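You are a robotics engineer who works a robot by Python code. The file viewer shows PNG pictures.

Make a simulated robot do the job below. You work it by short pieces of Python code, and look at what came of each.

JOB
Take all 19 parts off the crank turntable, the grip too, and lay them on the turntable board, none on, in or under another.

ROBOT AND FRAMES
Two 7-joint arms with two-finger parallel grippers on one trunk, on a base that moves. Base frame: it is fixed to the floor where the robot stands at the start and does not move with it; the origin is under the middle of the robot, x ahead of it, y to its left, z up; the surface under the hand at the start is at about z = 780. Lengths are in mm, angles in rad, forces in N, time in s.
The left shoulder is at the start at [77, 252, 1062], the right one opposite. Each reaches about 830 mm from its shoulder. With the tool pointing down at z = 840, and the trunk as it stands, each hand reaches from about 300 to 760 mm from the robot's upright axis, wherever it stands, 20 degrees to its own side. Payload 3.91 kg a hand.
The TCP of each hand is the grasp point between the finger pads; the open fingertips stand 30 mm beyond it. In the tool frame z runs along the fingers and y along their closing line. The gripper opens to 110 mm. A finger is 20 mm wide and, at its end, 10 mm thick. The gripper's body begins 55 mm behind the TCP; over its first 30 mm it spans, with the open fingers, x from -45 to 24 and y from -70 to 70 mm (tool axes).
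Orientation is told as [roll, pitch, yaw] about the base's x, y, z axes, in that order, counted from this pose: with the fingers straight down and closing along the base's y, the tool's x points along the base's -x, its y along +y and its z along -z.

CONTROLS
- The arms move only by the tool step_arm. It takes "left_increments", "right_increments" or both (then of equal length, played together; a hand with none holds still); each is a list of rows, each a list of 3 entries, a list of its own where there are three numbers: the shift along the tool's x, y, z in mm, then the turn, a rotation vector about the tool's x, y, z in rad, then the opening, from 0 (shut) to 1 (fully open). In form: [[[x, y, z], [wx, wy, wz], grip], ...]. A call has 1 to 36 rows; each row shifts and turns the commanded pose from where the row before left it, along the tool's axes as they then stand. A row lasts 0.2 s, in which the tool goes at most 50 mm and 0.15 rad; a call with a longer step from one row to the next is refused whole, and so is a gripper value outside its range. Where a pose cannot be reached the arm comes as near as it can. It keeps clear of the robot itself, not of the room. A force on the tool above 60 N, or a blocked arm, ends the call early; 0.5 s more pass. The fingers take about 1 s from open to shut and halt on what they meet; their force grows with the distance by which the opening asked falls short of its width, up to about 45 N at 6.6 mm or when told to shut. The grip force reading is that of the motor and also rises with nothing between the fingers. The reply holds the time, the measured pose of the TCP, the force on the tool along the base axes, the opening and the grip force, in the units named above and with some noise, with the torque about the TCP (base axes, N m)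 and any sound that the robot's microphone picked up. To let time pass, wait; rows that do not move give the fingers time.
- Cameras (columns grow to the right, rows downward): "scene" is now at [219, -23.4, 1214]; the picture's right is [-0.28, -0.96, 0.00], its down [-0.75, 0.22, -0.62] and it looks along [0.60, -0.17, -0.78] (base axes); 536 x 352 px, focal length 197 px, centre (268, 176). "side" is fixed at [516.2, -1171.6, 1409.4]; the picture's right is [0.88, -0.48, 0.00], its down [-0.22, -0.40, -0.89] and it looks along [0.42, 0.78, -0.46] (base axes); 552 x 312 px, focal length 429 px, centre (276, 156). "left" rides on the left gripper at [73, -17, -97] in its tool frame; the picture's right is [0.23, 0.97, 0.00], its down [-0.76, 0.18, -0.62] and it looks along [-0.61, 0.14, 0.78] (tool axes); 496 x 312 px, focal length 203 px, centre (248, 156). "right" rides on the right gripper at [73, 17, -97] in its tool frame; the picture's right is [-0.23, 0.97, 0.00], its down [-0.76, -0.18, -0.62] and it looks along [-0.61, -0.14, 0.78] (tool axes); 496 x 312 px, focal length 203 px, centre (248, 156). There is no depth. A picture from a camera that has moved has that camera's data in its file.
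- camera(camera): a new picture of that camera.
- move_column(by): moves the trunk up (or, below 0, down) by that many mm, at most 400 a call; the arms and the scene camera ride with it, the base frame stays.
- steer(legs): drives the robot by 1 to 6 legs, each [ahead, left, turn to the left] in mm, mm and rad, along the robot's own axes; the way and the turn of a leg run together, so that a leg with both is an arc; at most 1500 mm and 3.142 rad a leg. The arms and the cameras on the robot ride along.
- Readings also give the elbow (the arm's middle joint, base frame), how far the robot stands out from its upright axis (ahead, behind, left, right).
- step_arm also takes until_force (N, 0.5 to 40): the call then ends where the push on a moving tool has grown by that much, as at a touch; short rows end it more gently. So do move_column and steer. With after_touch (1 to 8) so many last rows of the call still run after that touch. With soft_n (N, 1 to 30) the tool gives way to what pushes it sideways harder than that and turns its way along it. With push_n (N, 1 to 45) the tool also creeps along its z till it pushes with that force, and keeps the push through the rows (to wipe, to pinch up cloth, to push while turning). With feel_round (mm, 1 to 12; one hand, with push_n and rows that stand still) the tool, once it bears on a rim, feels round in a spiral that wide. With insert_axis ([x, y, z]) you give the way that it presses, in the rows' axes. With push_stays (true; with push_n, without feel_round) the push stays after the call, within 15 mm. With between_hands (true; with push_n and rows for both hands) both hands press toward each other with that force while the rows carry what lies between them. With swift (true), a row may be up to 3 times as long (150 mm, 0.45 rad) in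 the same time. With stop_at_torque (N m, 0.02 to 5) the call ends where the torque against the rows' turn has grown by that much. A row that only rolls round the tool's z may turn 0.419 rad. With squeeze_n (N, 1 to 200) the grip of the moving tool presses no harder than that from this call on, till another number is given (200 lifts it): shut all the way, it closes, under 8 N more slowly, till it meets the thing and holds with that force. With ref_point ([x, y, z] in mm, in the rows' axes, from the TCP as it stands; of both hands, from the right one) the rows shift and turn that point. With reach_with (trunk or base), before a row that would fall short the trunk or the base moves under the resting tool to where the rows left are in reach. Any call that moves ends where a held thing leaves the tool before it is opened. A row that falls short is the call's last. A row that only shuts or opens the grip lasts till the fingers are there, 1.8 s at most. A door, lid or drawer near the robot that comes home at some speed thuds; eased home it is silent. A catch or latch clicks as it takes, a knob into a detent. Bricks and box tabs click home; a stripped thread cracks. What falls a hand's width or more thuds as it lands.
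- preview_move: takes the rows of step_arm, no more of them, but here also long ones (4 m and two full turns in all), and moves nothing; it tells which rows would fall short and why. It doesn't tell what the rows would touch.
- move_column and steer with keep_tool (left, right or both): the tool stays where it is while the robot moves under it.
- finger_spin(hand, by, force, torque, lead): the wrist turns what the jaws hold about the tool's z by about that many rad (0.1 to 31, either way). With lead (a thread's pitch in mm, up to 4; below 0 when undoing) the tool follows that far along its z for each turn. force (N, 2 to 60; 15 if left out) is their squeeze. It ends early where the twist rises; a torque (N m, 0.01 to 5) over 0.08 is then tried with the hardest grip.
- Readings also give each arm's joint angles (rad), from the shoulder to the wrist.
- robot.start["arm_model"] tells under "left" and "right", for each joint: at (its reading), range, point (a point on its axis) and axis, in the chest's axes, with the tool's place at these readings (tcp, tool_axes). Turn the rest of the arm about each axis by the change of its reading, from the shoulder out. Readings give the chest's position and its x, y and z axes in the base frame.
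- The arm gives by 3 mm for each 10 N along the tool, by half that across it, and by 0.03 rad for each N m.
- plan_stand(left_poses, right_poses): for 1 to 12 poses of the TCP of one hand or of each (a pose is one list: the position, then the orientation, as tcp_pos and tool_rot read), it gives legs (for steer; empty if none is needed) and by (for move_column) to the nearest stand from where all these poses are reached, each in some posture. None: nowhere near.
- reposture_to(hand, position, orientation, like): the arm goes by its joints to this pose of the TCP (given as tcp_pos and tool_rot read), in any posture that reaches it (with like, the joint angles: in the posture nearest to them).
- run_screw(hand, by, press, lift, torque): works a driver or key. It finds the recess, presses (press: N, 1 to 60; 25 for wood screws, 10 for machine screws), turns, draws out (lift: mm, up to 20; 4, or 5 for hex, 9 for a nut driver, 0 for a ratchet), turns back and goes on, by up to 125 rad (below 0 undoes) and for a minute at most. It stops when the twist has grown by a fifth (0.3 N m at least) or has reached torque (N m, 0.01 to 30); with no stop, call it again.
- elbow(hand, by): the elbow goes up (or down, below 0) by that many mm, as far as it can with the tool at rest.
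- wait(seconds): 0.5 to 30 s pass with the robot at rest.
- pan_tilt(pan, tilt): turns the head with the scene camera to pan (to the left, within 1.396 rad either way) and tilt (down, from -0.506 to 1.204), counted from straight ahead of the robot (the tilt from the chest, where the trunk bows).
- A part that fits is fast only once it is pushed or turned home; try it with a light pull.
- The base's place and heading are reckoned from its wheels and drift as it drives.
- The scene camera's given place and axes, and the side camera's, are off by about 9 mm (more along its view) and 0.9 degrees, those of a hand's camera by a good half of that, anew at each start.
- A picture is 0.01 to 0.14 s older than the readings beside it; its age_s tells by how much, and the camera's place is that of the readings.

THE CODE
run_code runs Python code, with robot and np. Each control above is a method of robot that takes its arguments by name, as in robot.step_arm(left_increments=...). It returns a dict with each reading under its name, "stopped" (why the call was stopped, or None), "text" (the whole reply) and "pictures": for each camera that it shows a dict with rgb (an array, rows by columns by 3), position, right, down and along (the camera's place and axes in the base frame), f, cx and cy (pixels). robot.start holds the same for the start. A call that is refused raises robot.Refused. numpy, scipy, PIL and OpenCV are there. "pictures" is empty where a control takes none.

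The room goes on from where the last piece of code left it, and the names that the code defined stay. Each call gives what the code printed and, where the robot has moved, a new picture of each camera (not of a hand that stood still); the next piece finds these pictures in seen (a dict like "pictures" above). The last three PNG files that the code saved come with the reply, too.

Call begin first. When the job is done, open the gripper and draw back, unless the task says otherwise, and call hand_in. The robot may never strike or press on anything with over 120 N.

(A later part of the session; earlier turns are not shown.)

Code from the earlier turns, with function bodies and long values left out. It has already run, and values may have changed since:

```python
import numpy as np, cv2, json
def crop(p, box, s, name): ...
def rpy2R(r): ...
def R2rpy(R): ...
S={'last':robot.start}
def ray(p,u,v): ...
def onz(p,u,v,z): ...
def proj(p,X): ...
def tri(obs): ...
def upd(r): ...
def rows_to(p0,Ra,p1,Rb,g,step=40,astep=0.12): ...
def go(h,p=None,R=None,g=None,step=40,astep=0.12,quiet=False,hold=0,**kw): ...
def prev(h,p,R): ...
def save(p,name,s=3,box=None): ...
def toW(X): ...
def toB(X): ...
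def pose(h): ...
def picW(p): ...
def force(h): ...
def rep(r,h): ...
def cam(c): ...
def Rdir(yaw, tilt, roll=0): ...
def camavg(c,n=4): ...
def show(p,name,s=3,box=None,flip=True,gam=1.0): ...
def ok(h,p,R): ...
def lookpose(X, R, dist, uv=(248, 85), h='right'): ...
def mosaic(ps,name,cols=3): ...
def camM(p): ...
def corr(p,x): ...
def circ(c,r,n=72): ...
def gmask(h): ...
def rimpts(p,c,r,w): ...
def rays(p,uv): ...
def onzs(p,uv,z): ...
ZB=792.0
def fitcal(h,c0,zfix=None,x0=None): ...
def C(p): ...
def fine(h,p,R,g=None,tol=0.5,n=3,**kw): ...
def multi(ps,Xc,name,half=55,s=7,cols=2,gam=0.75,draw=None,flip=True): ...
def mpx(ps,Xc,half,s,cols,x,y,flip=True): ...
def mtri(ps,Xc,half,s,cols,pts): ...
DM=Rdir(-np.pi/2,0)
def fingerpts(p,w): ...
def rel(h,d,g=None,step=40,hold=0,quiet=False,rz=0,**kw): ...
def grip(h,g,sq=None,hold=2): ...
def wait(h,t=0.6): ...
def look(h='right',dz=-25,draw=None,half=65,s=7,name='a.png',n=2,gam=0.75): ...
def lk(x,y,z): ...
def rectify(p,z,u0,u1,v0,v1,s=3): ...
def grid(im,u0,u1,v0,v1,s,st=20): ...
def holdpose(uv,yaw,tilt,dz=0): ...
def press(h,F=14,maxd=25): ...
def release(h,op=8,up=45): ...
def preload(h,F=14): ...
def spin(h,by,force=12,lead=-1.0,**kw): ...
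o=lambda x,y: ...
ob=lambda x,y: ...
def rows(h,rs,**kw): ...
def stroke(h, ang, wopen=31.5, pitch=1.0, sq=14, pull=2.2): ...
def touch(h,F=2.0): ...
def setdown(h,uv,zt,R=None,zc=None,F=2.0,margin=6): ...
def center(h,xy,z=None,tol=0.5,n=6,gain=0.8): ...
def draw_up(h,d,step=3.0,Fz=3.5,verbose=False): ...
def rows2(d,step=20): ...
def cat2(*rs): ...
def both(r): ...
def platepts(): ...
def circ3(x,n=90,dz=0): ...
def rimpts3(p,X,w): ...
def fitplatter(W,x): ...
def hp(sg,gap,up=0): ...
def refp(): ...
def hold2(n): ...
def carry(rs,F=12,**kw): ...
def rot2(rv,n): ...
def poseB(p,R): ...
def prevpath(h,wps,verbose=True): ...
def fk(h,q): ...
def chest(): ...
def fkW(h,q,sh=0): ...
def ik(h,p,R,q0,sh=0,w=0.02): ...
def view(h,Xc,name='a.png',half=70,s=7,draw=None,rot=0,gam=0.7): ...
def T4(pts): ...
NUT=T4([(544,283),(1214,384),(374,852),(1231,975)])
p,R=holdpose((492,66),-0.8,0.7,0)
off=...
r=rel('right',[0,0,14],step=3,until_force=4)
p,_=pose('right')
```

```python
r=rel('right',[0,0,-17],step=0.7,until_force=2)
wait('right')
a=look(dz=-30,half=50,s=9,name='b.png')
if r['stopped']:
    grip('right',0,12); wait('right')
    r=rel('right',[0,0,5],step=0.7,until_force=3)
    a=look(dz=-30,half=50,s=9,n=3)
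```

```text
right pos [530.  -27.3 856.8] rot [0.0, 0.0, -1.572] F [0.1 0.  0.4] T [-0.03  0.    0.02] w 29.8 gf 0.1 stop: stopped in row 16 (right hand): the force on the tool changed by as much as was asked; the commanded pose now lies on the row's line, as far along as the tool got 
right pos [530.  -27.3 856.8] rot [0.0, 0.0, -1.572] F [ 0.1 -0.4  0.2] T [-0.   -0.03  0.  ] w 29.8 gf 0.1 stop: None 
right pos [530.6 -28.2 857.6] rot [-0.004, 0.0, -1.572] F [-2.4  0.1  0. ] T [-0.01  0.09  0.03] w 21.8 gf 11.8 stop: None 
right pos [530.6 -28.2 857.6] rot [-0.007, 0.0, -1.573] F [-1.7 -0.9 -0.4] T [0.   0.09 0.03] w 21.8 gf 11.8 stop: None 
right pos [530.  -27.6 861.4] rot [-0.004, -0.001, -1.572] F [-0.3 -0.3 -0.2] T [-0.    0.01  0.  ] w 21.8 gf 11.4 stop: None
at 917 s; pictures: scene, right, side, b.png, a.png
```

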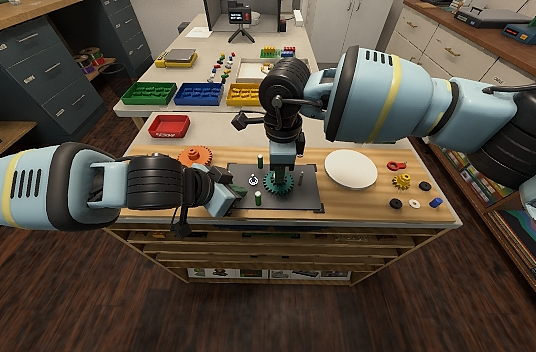

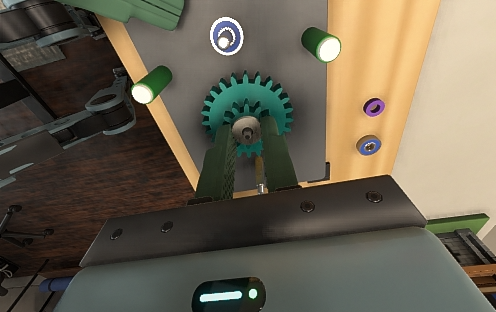

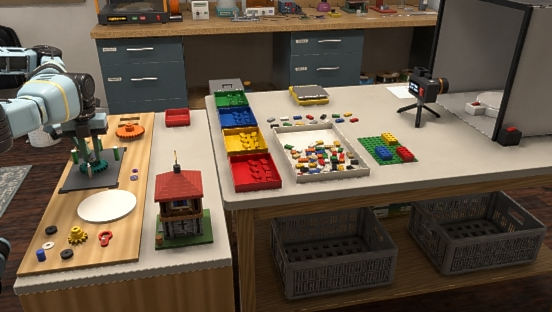

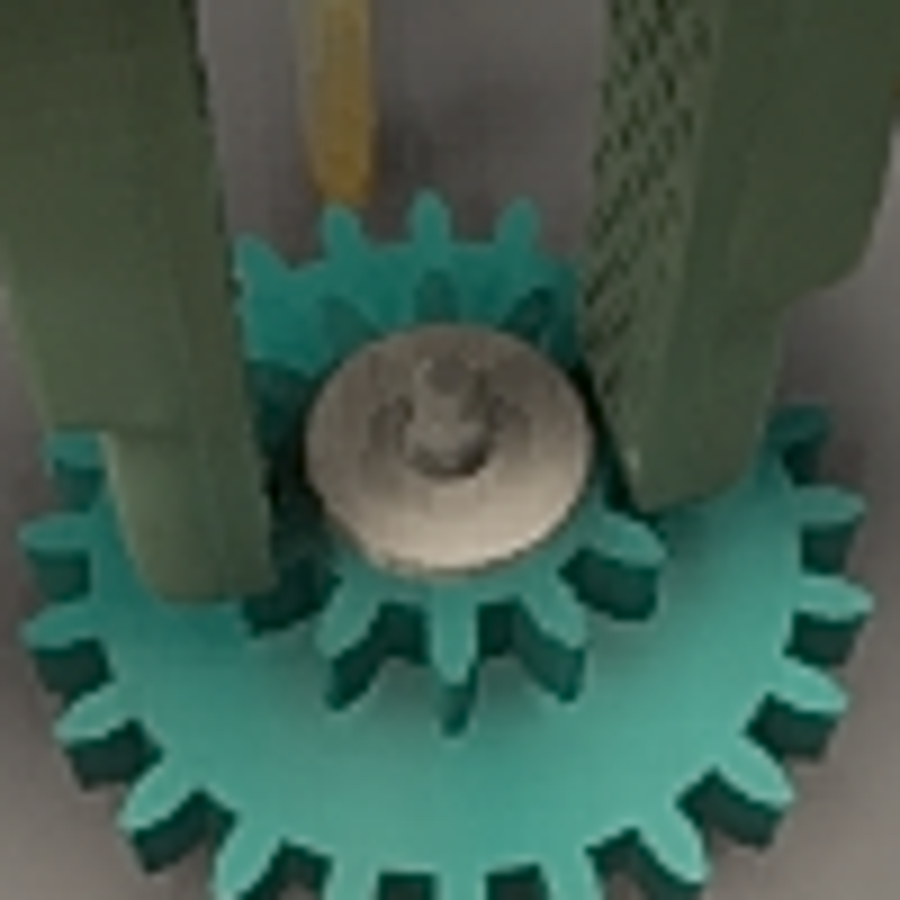

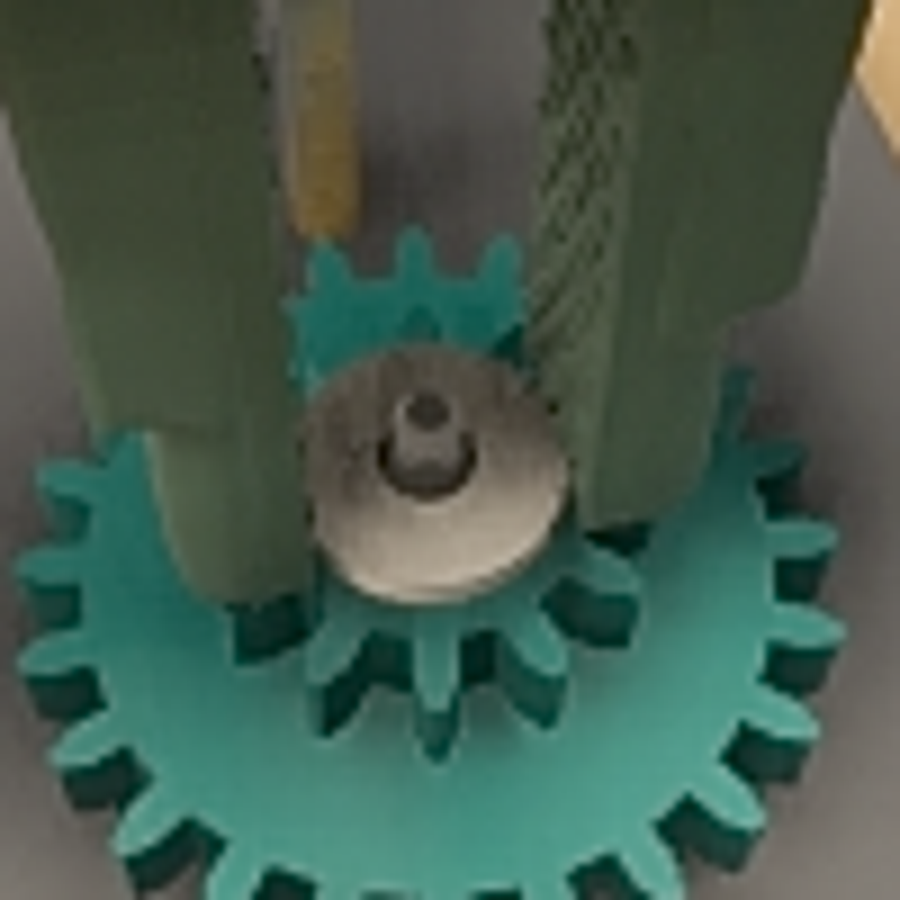

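```python
okk=draw_up('right',15)
rel('right',[0,0,22],step=6,hold=1)
a=look(dz=-30,half=50,s=7,name='c.png')
assert okk and S['last']['right_gripper_width']>19
setdown('right',(474,-258),ZB+30.5,DM)
release('right',up=60)
a=look(dz=-70,name='b.png')
rel('right',[0,0,25],quiet=True)
go('right',[NUT[0],NUT[1],905],DM,g=56/110,quiet=True)
go('right',[NUT[0],NUT[1],868],DM,step=10,hold=2)
p,_=pose('right')
a=look(dz=-42,half=65,s=7,n=3,draw=[circ([p[0],p[1],826.5],21)])
```

```text
max lat 0.6 min fz -0.1
right pos [531.2 -28.  876.9] rot [-0.004, -0.001, -1.572] F [ 0.9  0.4 -0.1] T [ 0.03  0.01 -0.01] w 21.8 gf 12.0 stop: None 
right pos [530.3 -26.5 898.7] rot [-0.004, -0.001, -1.572] F [0.5 0.6 0. ] T [ 0.02 -0.03  0.  ] w 21.8 gf 12.0 stop: None 
right pos [ 472.9 -259.5  830.9] rot [0.0, 0.002, -1.573] F [-0.3 -0.4 -0.4] T [-0.01 -0.01  0.03] w 21.8 gf 11.9 stop: None 
right pos [ 472.7 -257.5  822.4] rot [0.0, -0.008, -1.572] F [-0.9 -0.7 -1.1] T [0.01 0.02 0.02] w 21.8 gf 11.0 stop: stopped in row 13 (right hand): the force on the tool changed by as much as was asked; the commanded pose now lies on the row's line, as far along as the tool got 
right pos [ 472.8 -257.5  822.5] rot [0.001, -0.008, -1.572] F [-0.4 -0.7  1.1] T [-0.02  0.02 -0.04] w 21.8 gf 11.8 stop: None 
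right pos [ 472.7 -257.5  822.5] rot [0.001, -0.008, -1.572] F [ 0.2 -0.6  0.1] T [-0.01  0.02  0.  ] w 29.7 gf 0.0 stop: None 
right pos [ 471.3 -258.9  883. ] rot [0.002, -0.007, -1.571] F [ 0.1  0.7 -0.3] T [-0.05  0.02  0.  ] w 29.7 gf 0.0 stop: None 
right pos [530.  -26.1 867.6] rot [-0.001, 0.002, -1.573] F [-0.3 -0.5 -0.9] T [-0.01 -0.    0.  ] w 55.8 gf 0.1 stop: None
at 937 s; pictures: scene, right, side, c.png, b.png, a.png
```

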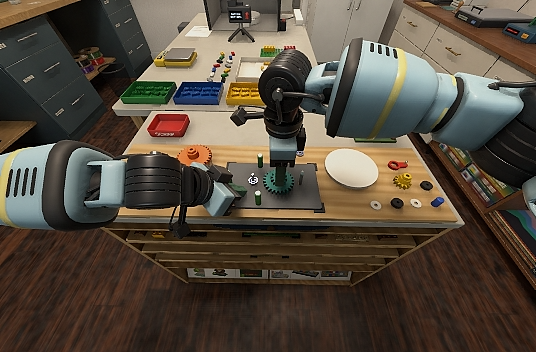

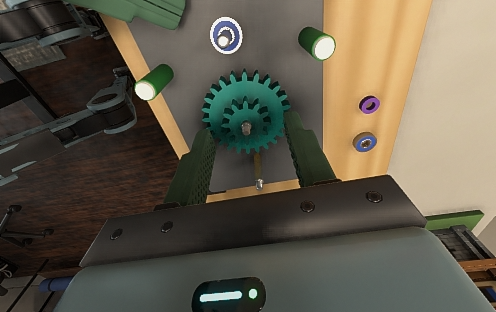

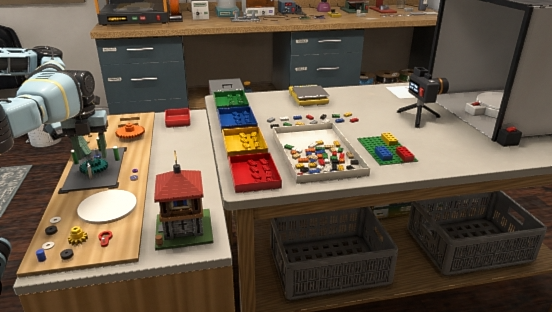

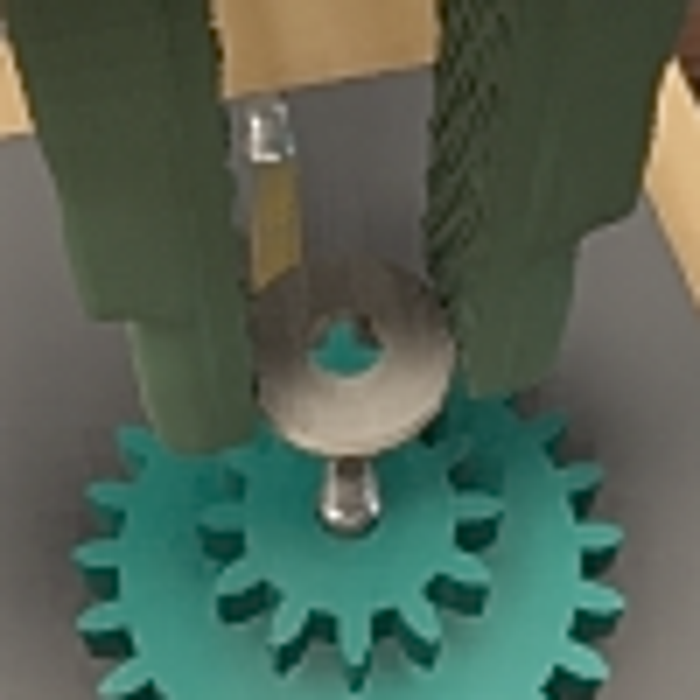

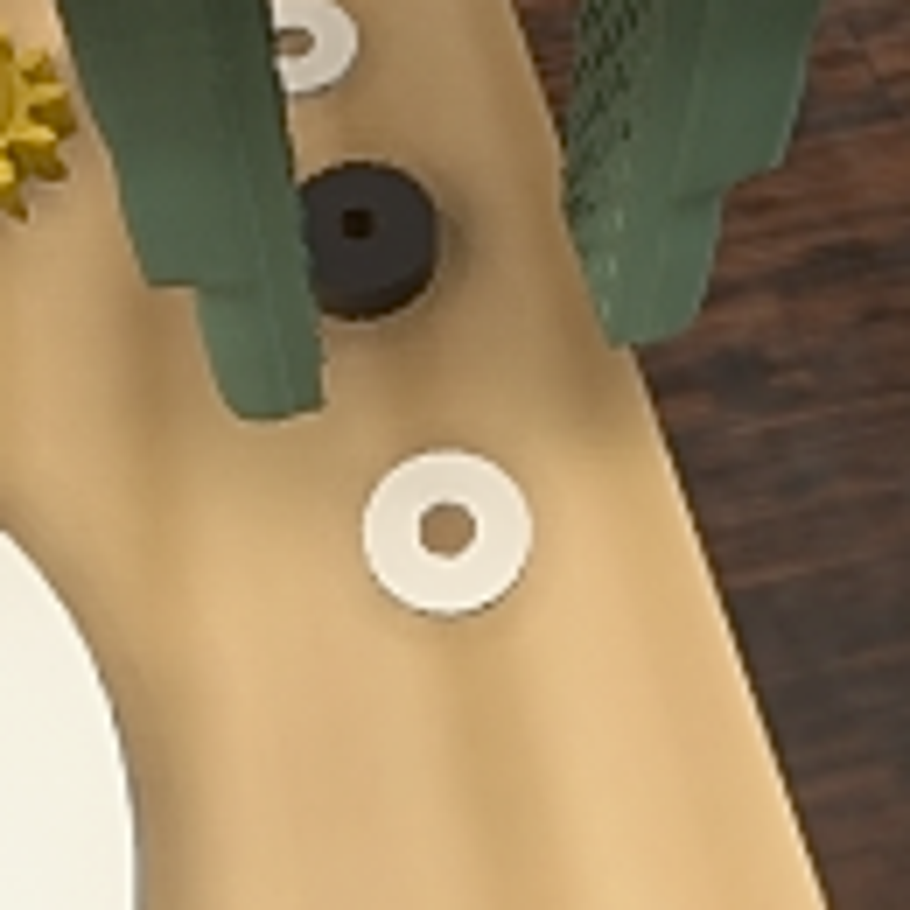

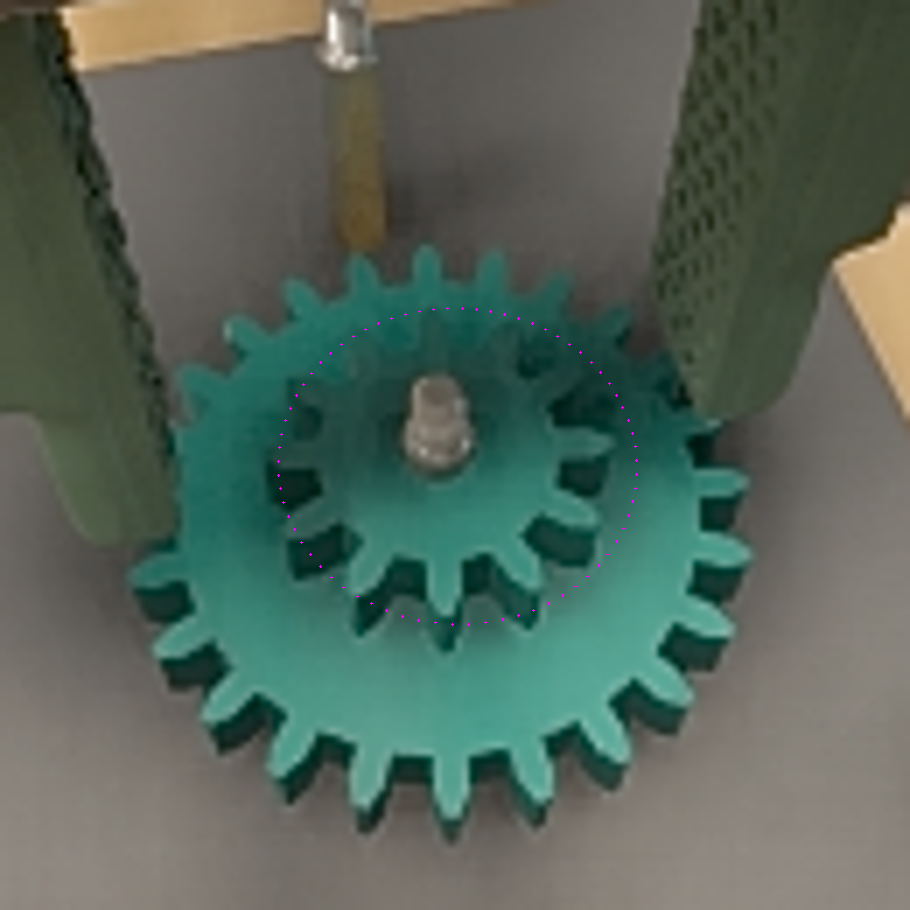

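```python
TE=lk(438,455,826.5); print(TE)
rel('right',[0,0,50],quiet=True)
go('right',[480,-240,950],DM,quiet=True)
rel('left',[0,0,12],step=4,quiet=True)
rel('left',[-10,10,75],step=15,quiet=True)
go('left',[500,60,925],DM,g=56/110,quiet=True)
go('left',[530,-27,905],DM,quiet=True)
go('left',[530,-27,872],DM,step=10,hold=2)
p,_=pose('left')
a=look('left',dz=-42,half=70,s=6,n=3,draw=[circ([p[0],p[1],826.5],21),circ([p[0],p[1],826.5],4,24)])
```

```text
[532.25 -26.52 826.5 ]
left pos [531.  -26.7 871.5] rot [0.003, -0.004, -1.572] F [0.4 0.5 0.2] T [0.   0.03 0.  ] w 56.4 gf 0.1 stop: None
at 947 s; pictures: scene, right, left, side, a.png
```

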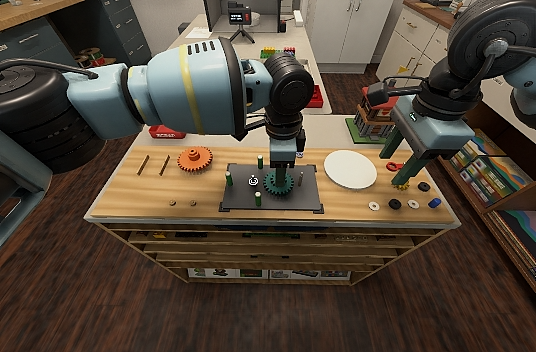

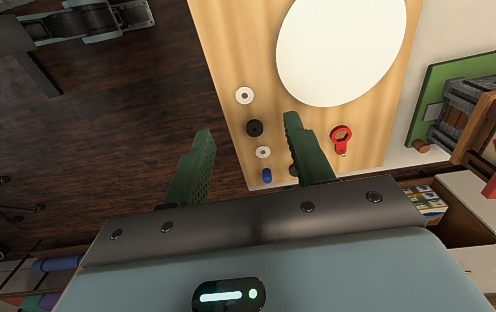

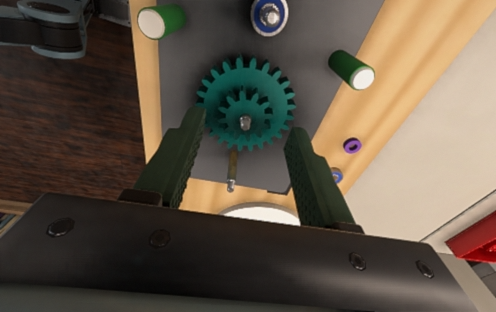

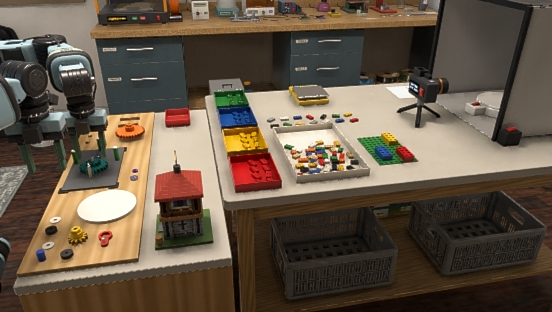

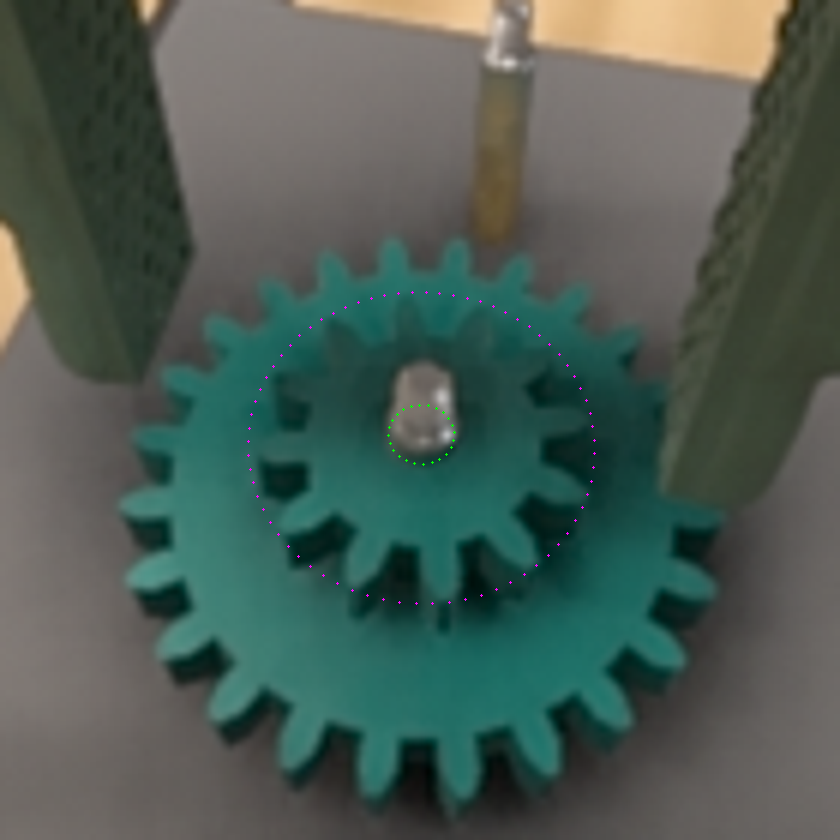

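```python
r=rel('left',[-0.3,0,848.5-pose('left')[0][2]],step=3,until_force=3,hold=1)
grip('left',0,20); wait('left')
okk=draw_up('left',56,Fz=2.5)
a=look('left',dz=-42,half=80,s=5)
```

```text
left pos [531.7 -27.2 847.7] rot [0.003, -0.004, -1.572] F [-0.7  0.4 -0.4] T [0.   0.   0.01] w 56.4 gf 0.1 stop: None 
left pos [529.1 -26.6 848.8] rot [-0.006, -0.001, -1.575] F [-1.7  0.4  1. ] T [ 0.03  0.04 -0.01] w 39.6 gf 16.7 stop: None 
left pos [529.1 -26.6 848.8] rot [-0.006, -0.001, -1.575] F [-2.4  0.3  0.9] T [0.01 0.01 0.03] w 39.6 gf 17.1 stop: None 
max lat 2.8 min fz -1.3
left pos [529.9 -25.8 907.3] rot [-0.001, -0.002, -1.574] F [ 0.7 -0.8 -0.3] T [-0.04 -0.   -0.03] w 39.6 gf 17.1 stop: None
at 970 s; pictures: scene, left, side, a.png
```

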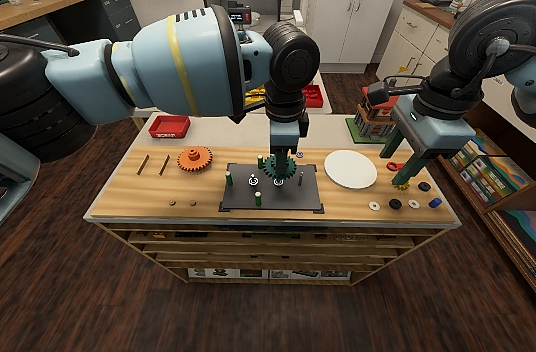

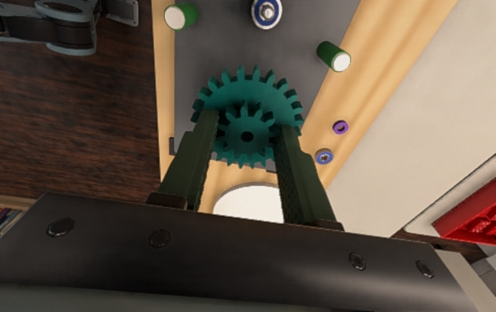

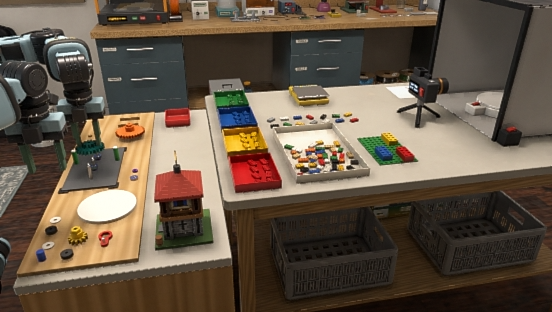

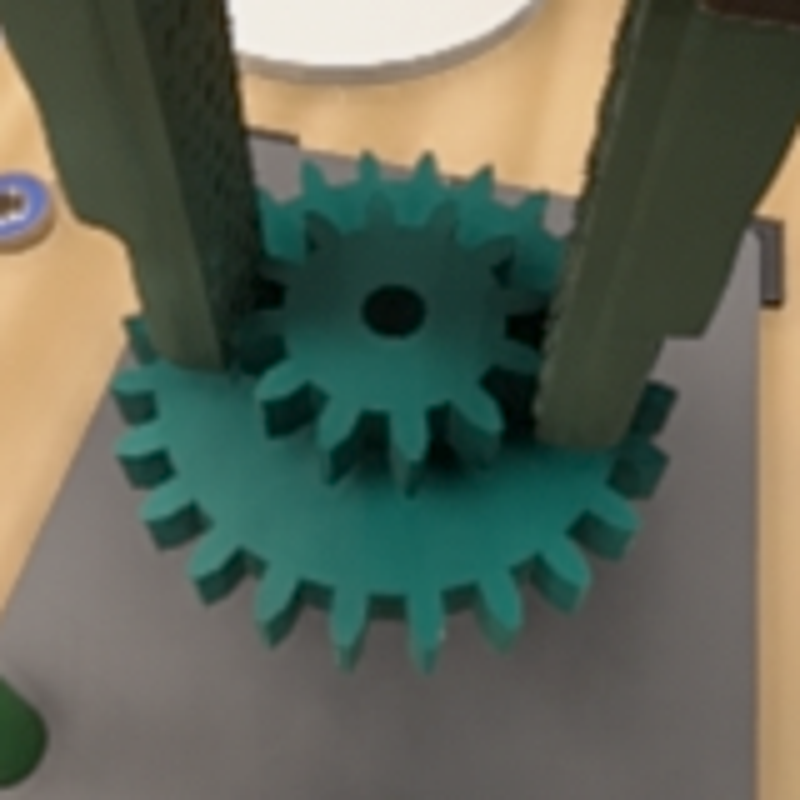

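```python
rel('left',[0,0,15],quiet=True)
setdown('left',(497,322),ZB+44.5,DM)
release('left',up=60)
a=look('left',dz=-80,half=80,s=5,name='b.png')
go('left',[480,260,960],DM,quiet=True)
V=[]
CC=np.array([528,15,815.])
for yaw,tilt,dist,uv in [(0.0,0.55,215,(255,105)),(0.9,0.5,215,(255,105))]:
    R=Rdir(yaw,tilt); p=lookpose(CC,R,dist,uv); p[2]=max(p[2],892); print(p)
    if ok('right',p,R):
        go('right',p,R,g=1,hold=2,step=25,quiet=True); V.append(camavg('right',4))
multi(V,CC,'a.png',half=62,s=6)
```

```text
left pos [494.1 321.4 842.1] rot [0.003, 0.003, -1.568] F [ 0.   0.3 -0.9] T [-0.    0.01  0.  ] w 39.6 gf 16.8 stop: None 
left pos [493.2 320.5 835.5] rot [0.001, 0.003, -1.568] F [1.  0.5 0.5] T [ 0.   -0.01 -0.03] w 39.6 gf 16.8 stop: stopped in row 11 (left hand): the force on the tool changed by as much as was asked; the commanded pose now lies on the row's line, as far along as the tool got 
left pos [493.2 320.5 835.4] rot [0.001, 0.003, -1.568] F [ 0.6 -0.6 -0.2] T [-0.03  0.    0.  ] w 39.6 gf 17.2 stop: None 
left pos [493.2 320.5 835.4] rot [0.001, 0.003, -1.568] F [-0.1 -0.9 -0.3] T [0.01 0.   0.02] w 47.4 gf 0.0 stop: None 
left pos [494.4 320.4 895.6] rot [0.001, 0.003, -1.566] F [ 0.  -1.1 -0.3] T [-0.01  0.05  0.  ] w 47.4 gf 0.1 stop: None 
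[462.92  10.8  892.  ]
[493.23 -35.58 893.51]
at 988 s; pictures: scene, right, left, side, b.png, a.png
```

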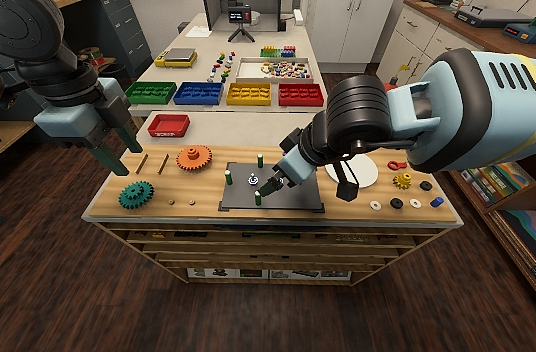

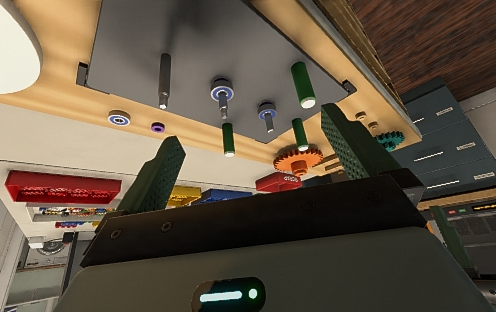

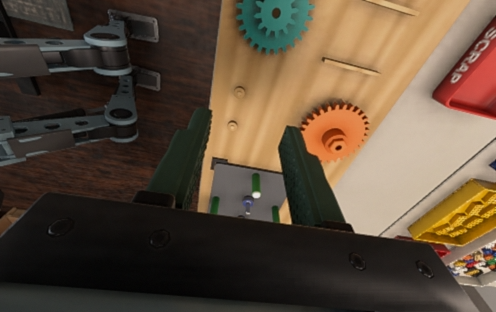

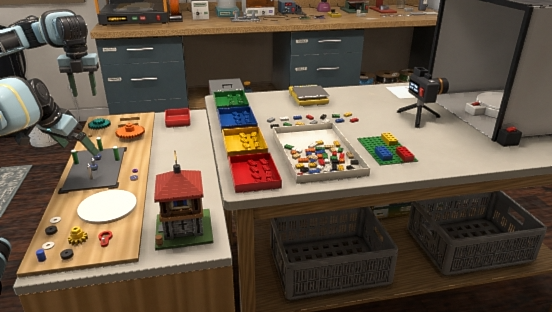

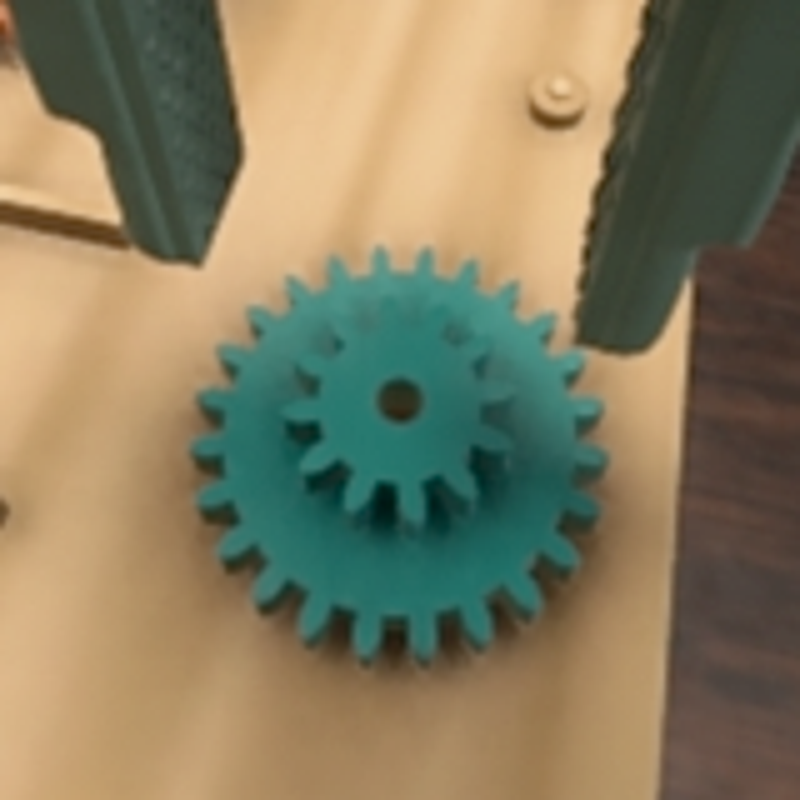

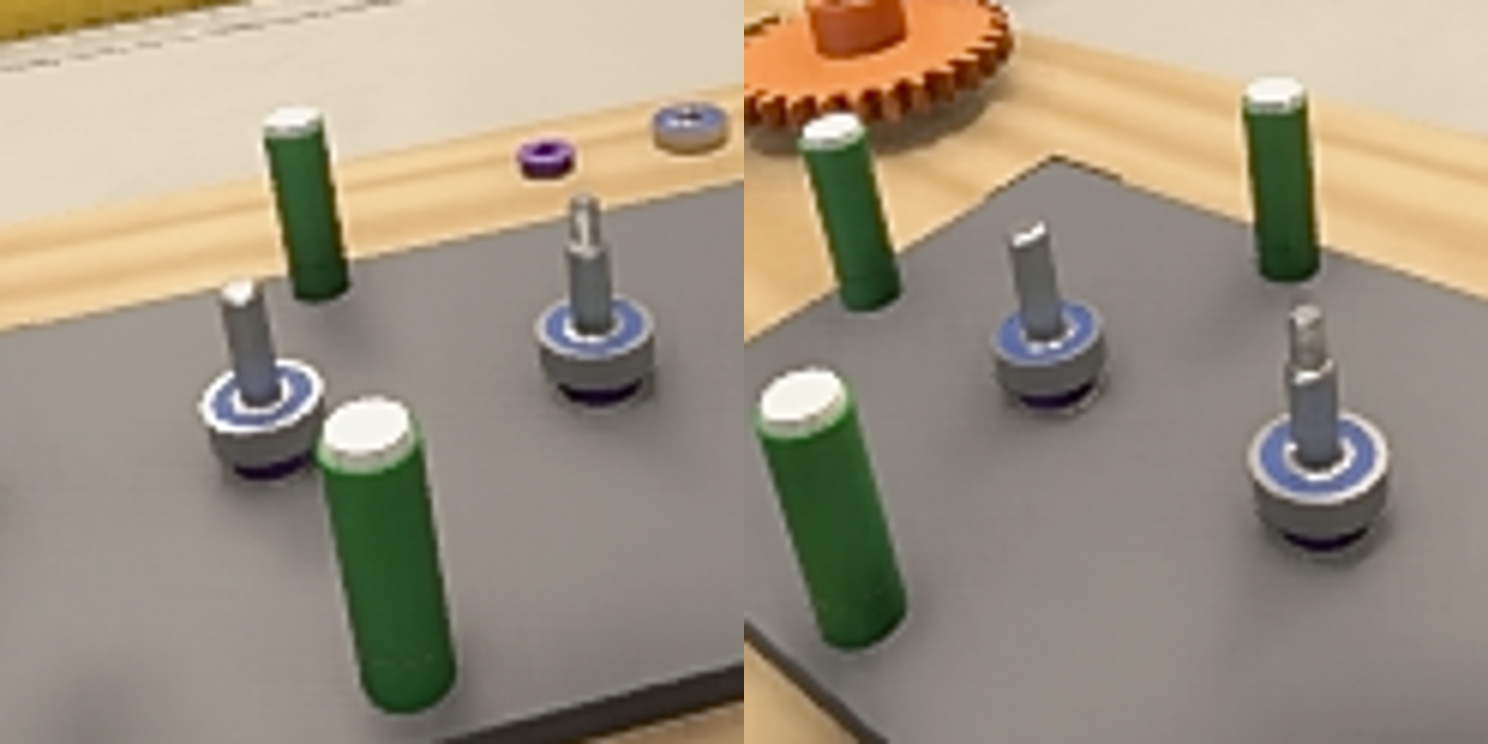

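```python
A2=mtri(V,CC,62,6,2,[(594,327),(1318,455)]); A3=mtri(V,CC,62,6,2,[(261,396),(1047,331)]); print(A2,A3)
A2=A2[0][:2]; A3=A3[0][:2]
rel('right',[0,0,25],quiet=True)
go('right',[515,-30,920],Rdir(-0.3,0),g=32/110,quiet=True)
go('right',[*A2,905],DM,quiet=True)
go('right',[*A2,855],DM,step=10,hold=2)
p,_=pose('right')
a=look(dz=-42,half=55,s=8,n=3,draw=[circ([p[0],p[1],811.5],11)])
```

```text
(array([529.14, -27.11, 814.56]), [array([0. , 0.1]), array([ 0. , -0.1])]) (array([529.99,  35.82, 814.32]), [array([0.1, 0.2]), array([ 0. , -0.2])])
right pos [528.7 -26.7 853.9] rot [-0.002, -0.004, -1.572] F [ 0.4  0.5 -0.1] T [-0.02 -0.02  0.01] w 32.0 gf 0.1 stop: None
at 995 s; pictures: scene, right, side, a.png
```

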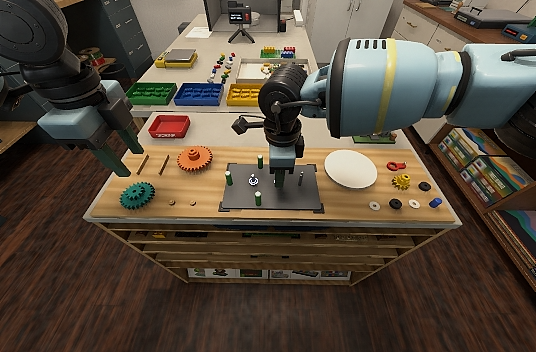

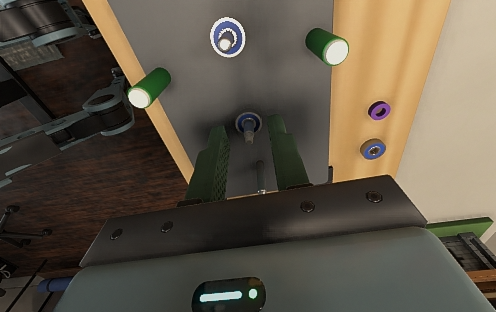

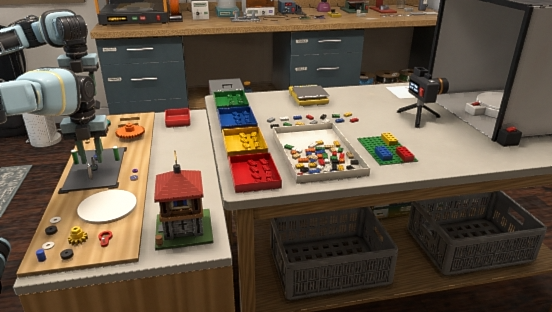

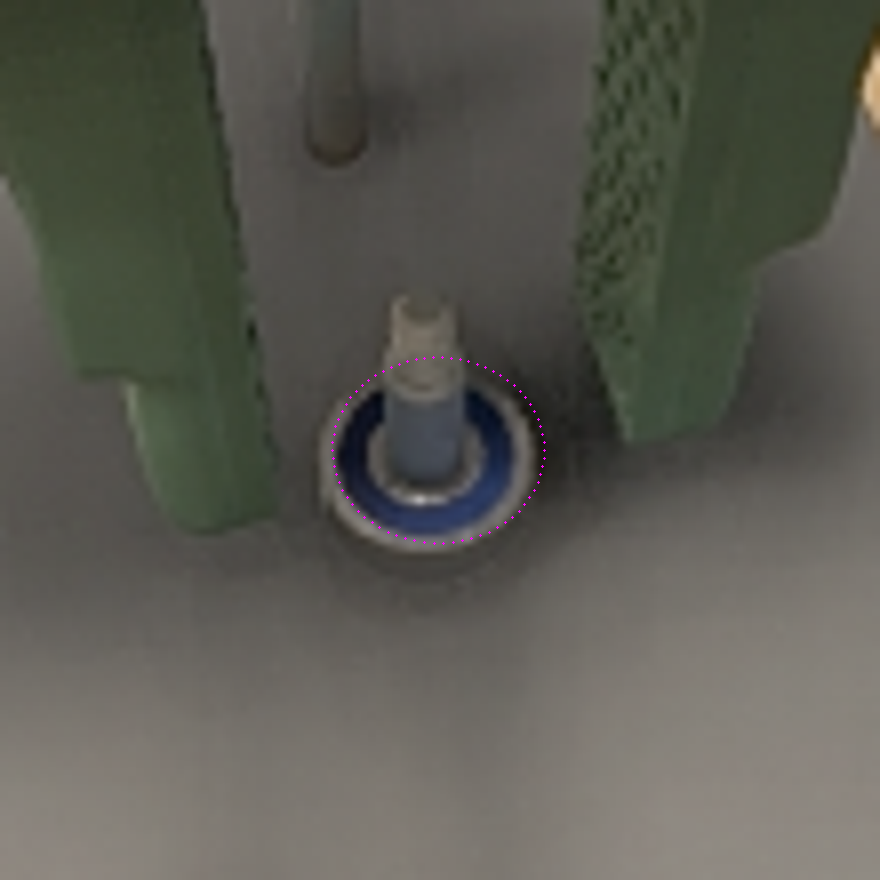

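```python
c=lk(426,455,812); print(c)
center('right',c[:2],843,tol=0.8)
r=rel('right',[0,0,835.5-pose('right')[0][2]],step=2,until_force=4,hold=1)
grip('right',0,15); wait('right')
okk=draw_up('right',48,Fz=2.5)
a=look(dz=-35,half=55,s=6,name='c.png')
assert okk and S['last']['right_gripper_width']>19
rel('right',[0,0,20],quiet=True)
setdown('right',(643,-10),ZB+31,DM)
release('right',up=50)
a=look(dz=-70,name='b.png')
rel('right',[0,0,30],quiet=True)
go('right',[*c[:2],902],DM,g=27/110,quiet=True)
go('right',[*c[:2],850],DM,step=10,hold=2)
p,_=pose('right')
a=look(dz=-42,half=55,s=8,n=3,draw=[circ([p[0],p[1],804.8],8)])
```

```text
[530.23 -25.78 812.  ]
right pos [530.  -25.2 843.2] rot [-0.001, -0.003, -1.569] F [-0.4 -0.1  0.1] T [-0.01 -0.    0.  ] w 32.0 gf 0.1 stop: None 
right pos [529.7 -26.1 836.8] rot [-0.001, -0.003, -1.569] F [0.5 0.2 1. ] T [ 0.02 -0.04  0.  ] w 32.0 gf 0.1 stop: None 
right pos [529.5 -27.6 835.5] rot [-0.004, 0.001, -1.561] F [-2.4  0.5 -0.5] T [-0.03  0.11  0.04] w 20.8 gf 12.2 stop: None 
right pos [529.5 -27.6 835.5] rot [-0.004, 0.001, -1.561] F [-2.6  0.5  0.1] T [-0.01  0.09  0.01] w 20.8 gf 12.2 stop: None 
max lat 2.8 min fz -1.2
right pos [529.6 -26.8 884. ] rot [-0.003, 0.001, -1.561] F [ 0.5  0.2 -0.6] T [0.01 0.01 0.  ] w 21.3 gf 12.1 stop: None 
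right pos [646.1 -10.6 830.1] rot [0.005, 0.0, -1.578] F [-0.1 -0.4 -0.4] T [-0.   -0.03  0.02] w 21.3 gf 11.5 stop: None 
right pos [644.6 -10.5 823.5] rot [0.005, 0.0, -1.578] F [-1.6 -0.1 -0.1] T [ 0.01 -0.02 -0.01] w 21.3 gf 11.7 stop: stopped in row 10 (right hand): the force on the tool changed by as much as was asked; the commanded pose now lies on the row's line, as far along as the tool got 
right pos [644.6 -10.4 823.6] rot [0.005, 0.0, -1.578] F [ 0.4  0.3 -0.3] T [0.01 0.02 0.02] w 21.3 gf 11.7 stop: None 
right pos [644.5 -10.3 823.6] rot [0.005, 0.0, -1.578] F [-0.6  0.1  0.9] T [ 0.02  0.02 -0.01] w 29.1 gf 0.0 stop: None 
right pos [645.1  -8.6 872.8] rot [0.005, 0.0, -1.578] F [-0.3 -0.6 -1.1] T [0.04 0.   0.01] w 29.1 gf 0.0 stop: None 
right pos [530.2 -26.6 851.9] rot [0.002, 0.0, -1.569] F [-0.9 -0.2  0. ] T [-0.01  0.07  0.01] w 28.2 gf 0.1 stop: None
at 1028 s; pictures: scene, right, side, c.png, b.png, a.png
```

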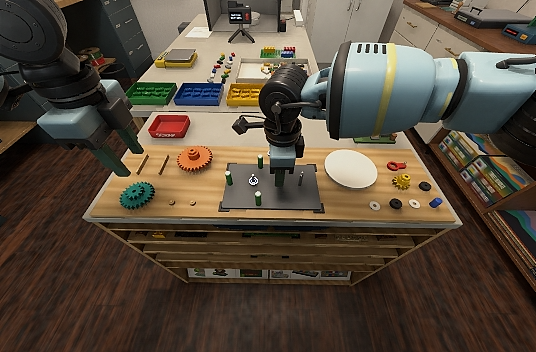

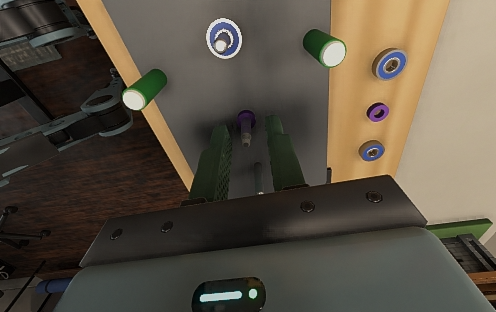

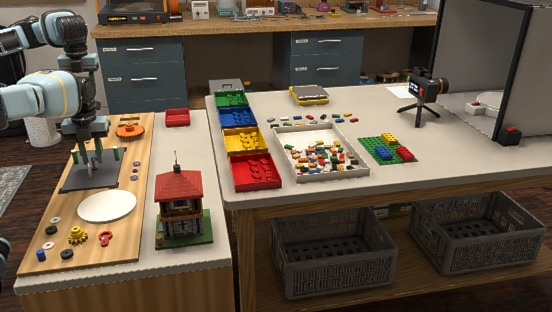

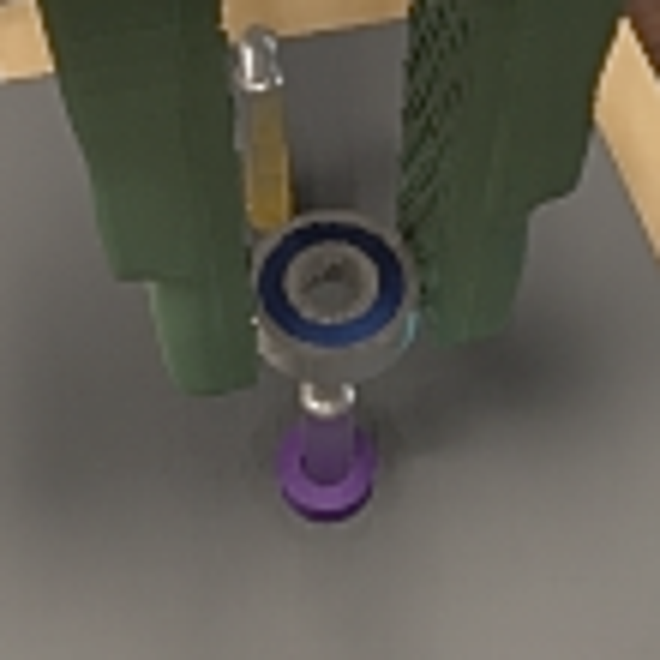

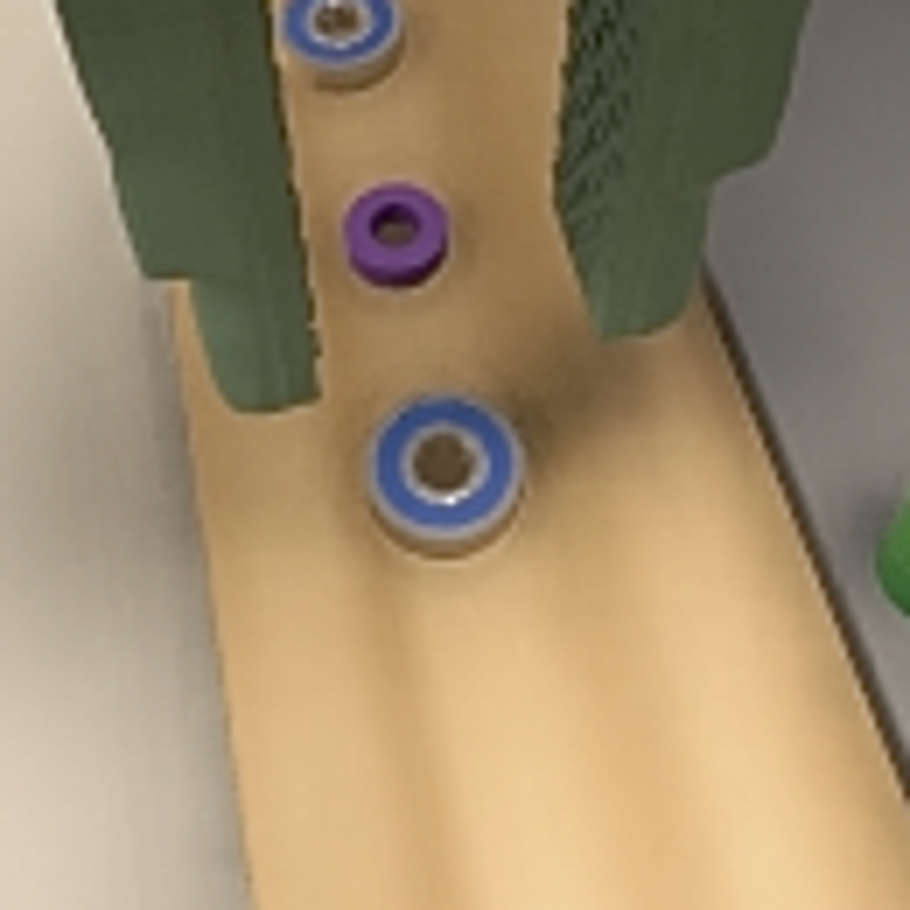

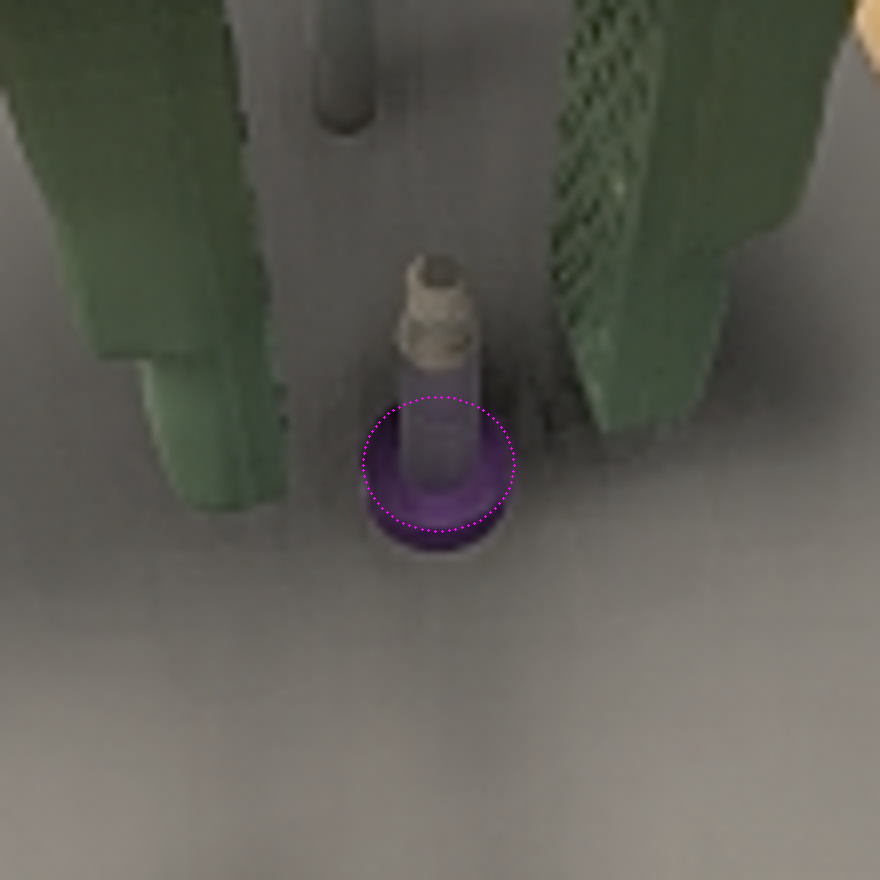

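```python
rel('right',[0,0,-14],step=5,hold=1,quiet=True)
r=rel('right',[0,0,-12],step=0.8,until_force=2); assert r['stopped']
grip('right',0,14); wait('right')
okk=draw_up('right',48,Fz=2.5)
a=look(dz=-35,half=55,s=6,name='c.png')
assert okk and S['last']['right_gripper_width']>13
rel('right',[0,0,25],quiet=True)
setdown('right',(474,-215),ZB+31,DM)
release('right',up=50)
a=look(dz=-70,name='b.png')
rel('right',[0,0,35],quiet=True)
go('right',[530.3,36.3,905],DM,g=32/110,quiet=True)
go('right',[530.3,36.3,855],DM,step=10,hold=2)
p,_=pose('right')
a=look(dz=-42,half=55,s=8,n=3,draw=[circ([p[0],p[1],812],11)])
```

```text
right pos [531.9 -25.5 830.7] rot [0.0, 0.0, -1.569] F [0.1 0.2 0.2] T [0.01 0.03 0.04] w 28.3 gf 0.4 stop: stopped in row 13 (right hand): the force on the tool changed by as much as was asked; the commanded pose now lies on the row's line, as far along as the tool got 
right pos [530.2 -26.3 829.3] rot [-0.004, -0.002, -1.566] F [-4.7 -0.5  0. ] T [ 0.01  0.12 -0.01] w 14.3 gf 12.3 stop: None 
right pos [530.2 -26.3 829.3] rot [-0.006, -0.002, -1.566] F [-5.5  0.2  0. ] T [-0.04  0.12  0.02] w 14.3 gf 12.3 stop: None 
max lat 2.5 min fz -1.2
right pos [529.5 -26.2 877.6] rot [0.0, -0.002, -1.566] F [0.3 0.1 0.3] T [-0.02  0.02  0.03] w 14.3 gf 11.7 stop: None 
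right pos [ 474.7 -216.7  829.8] rot [0.003, -0.001, -1.575] F [0.1 1.  0.4] T [-0.01  0.02  0.03] w 14.3 gf 12.2 stop: None 
right pos [ 474.6 -216.3  822.4] rot [-0.003, 0.001, -1.577] F [0.6 0.3 0.2] T [-0.02 -0.03  0.01] w 14.3 gf 12.1 stop: stopped in row 12 (right hand): the force on the tool changed by as much as was asked; the commanded pose now lies on the row's line, as far along as the tool got 
right pos [ 474.6 -216.4  822.4] rot [-0.003, 0.001, -1.577] F [-0.5  0.2  0.3] T [-0.05 -0.01  0.  ] w 14.3 gf 11.8 stop: None 
right pos [ 474.6 -216.4  822.4] rot [-0.003, 0.001, -1.577] F [-0.1  0.5  0.7] T [-0.04  0.02 -0.01] w 22.4 gf 0.0 stop: None 
right pos [ 475.2 -216.2  873.5] rot [-0.003, 0.001, -1.577] F [-0.3 -0.3 -0.8] T [-0.01 -0.02 -0.01] w 22.4 gf 0.0 stop: None 
right pos [531.7  33.7 856. ] rot [0.001, 0.005, -1.567] F [ 0.1 -0.4  0.2] T [-0.01 -0.03  0.04] w 32.3 gf 0.1 stop: None
at 1065 s; pictures: scene, right, side, c.png, b.png, a.png
```

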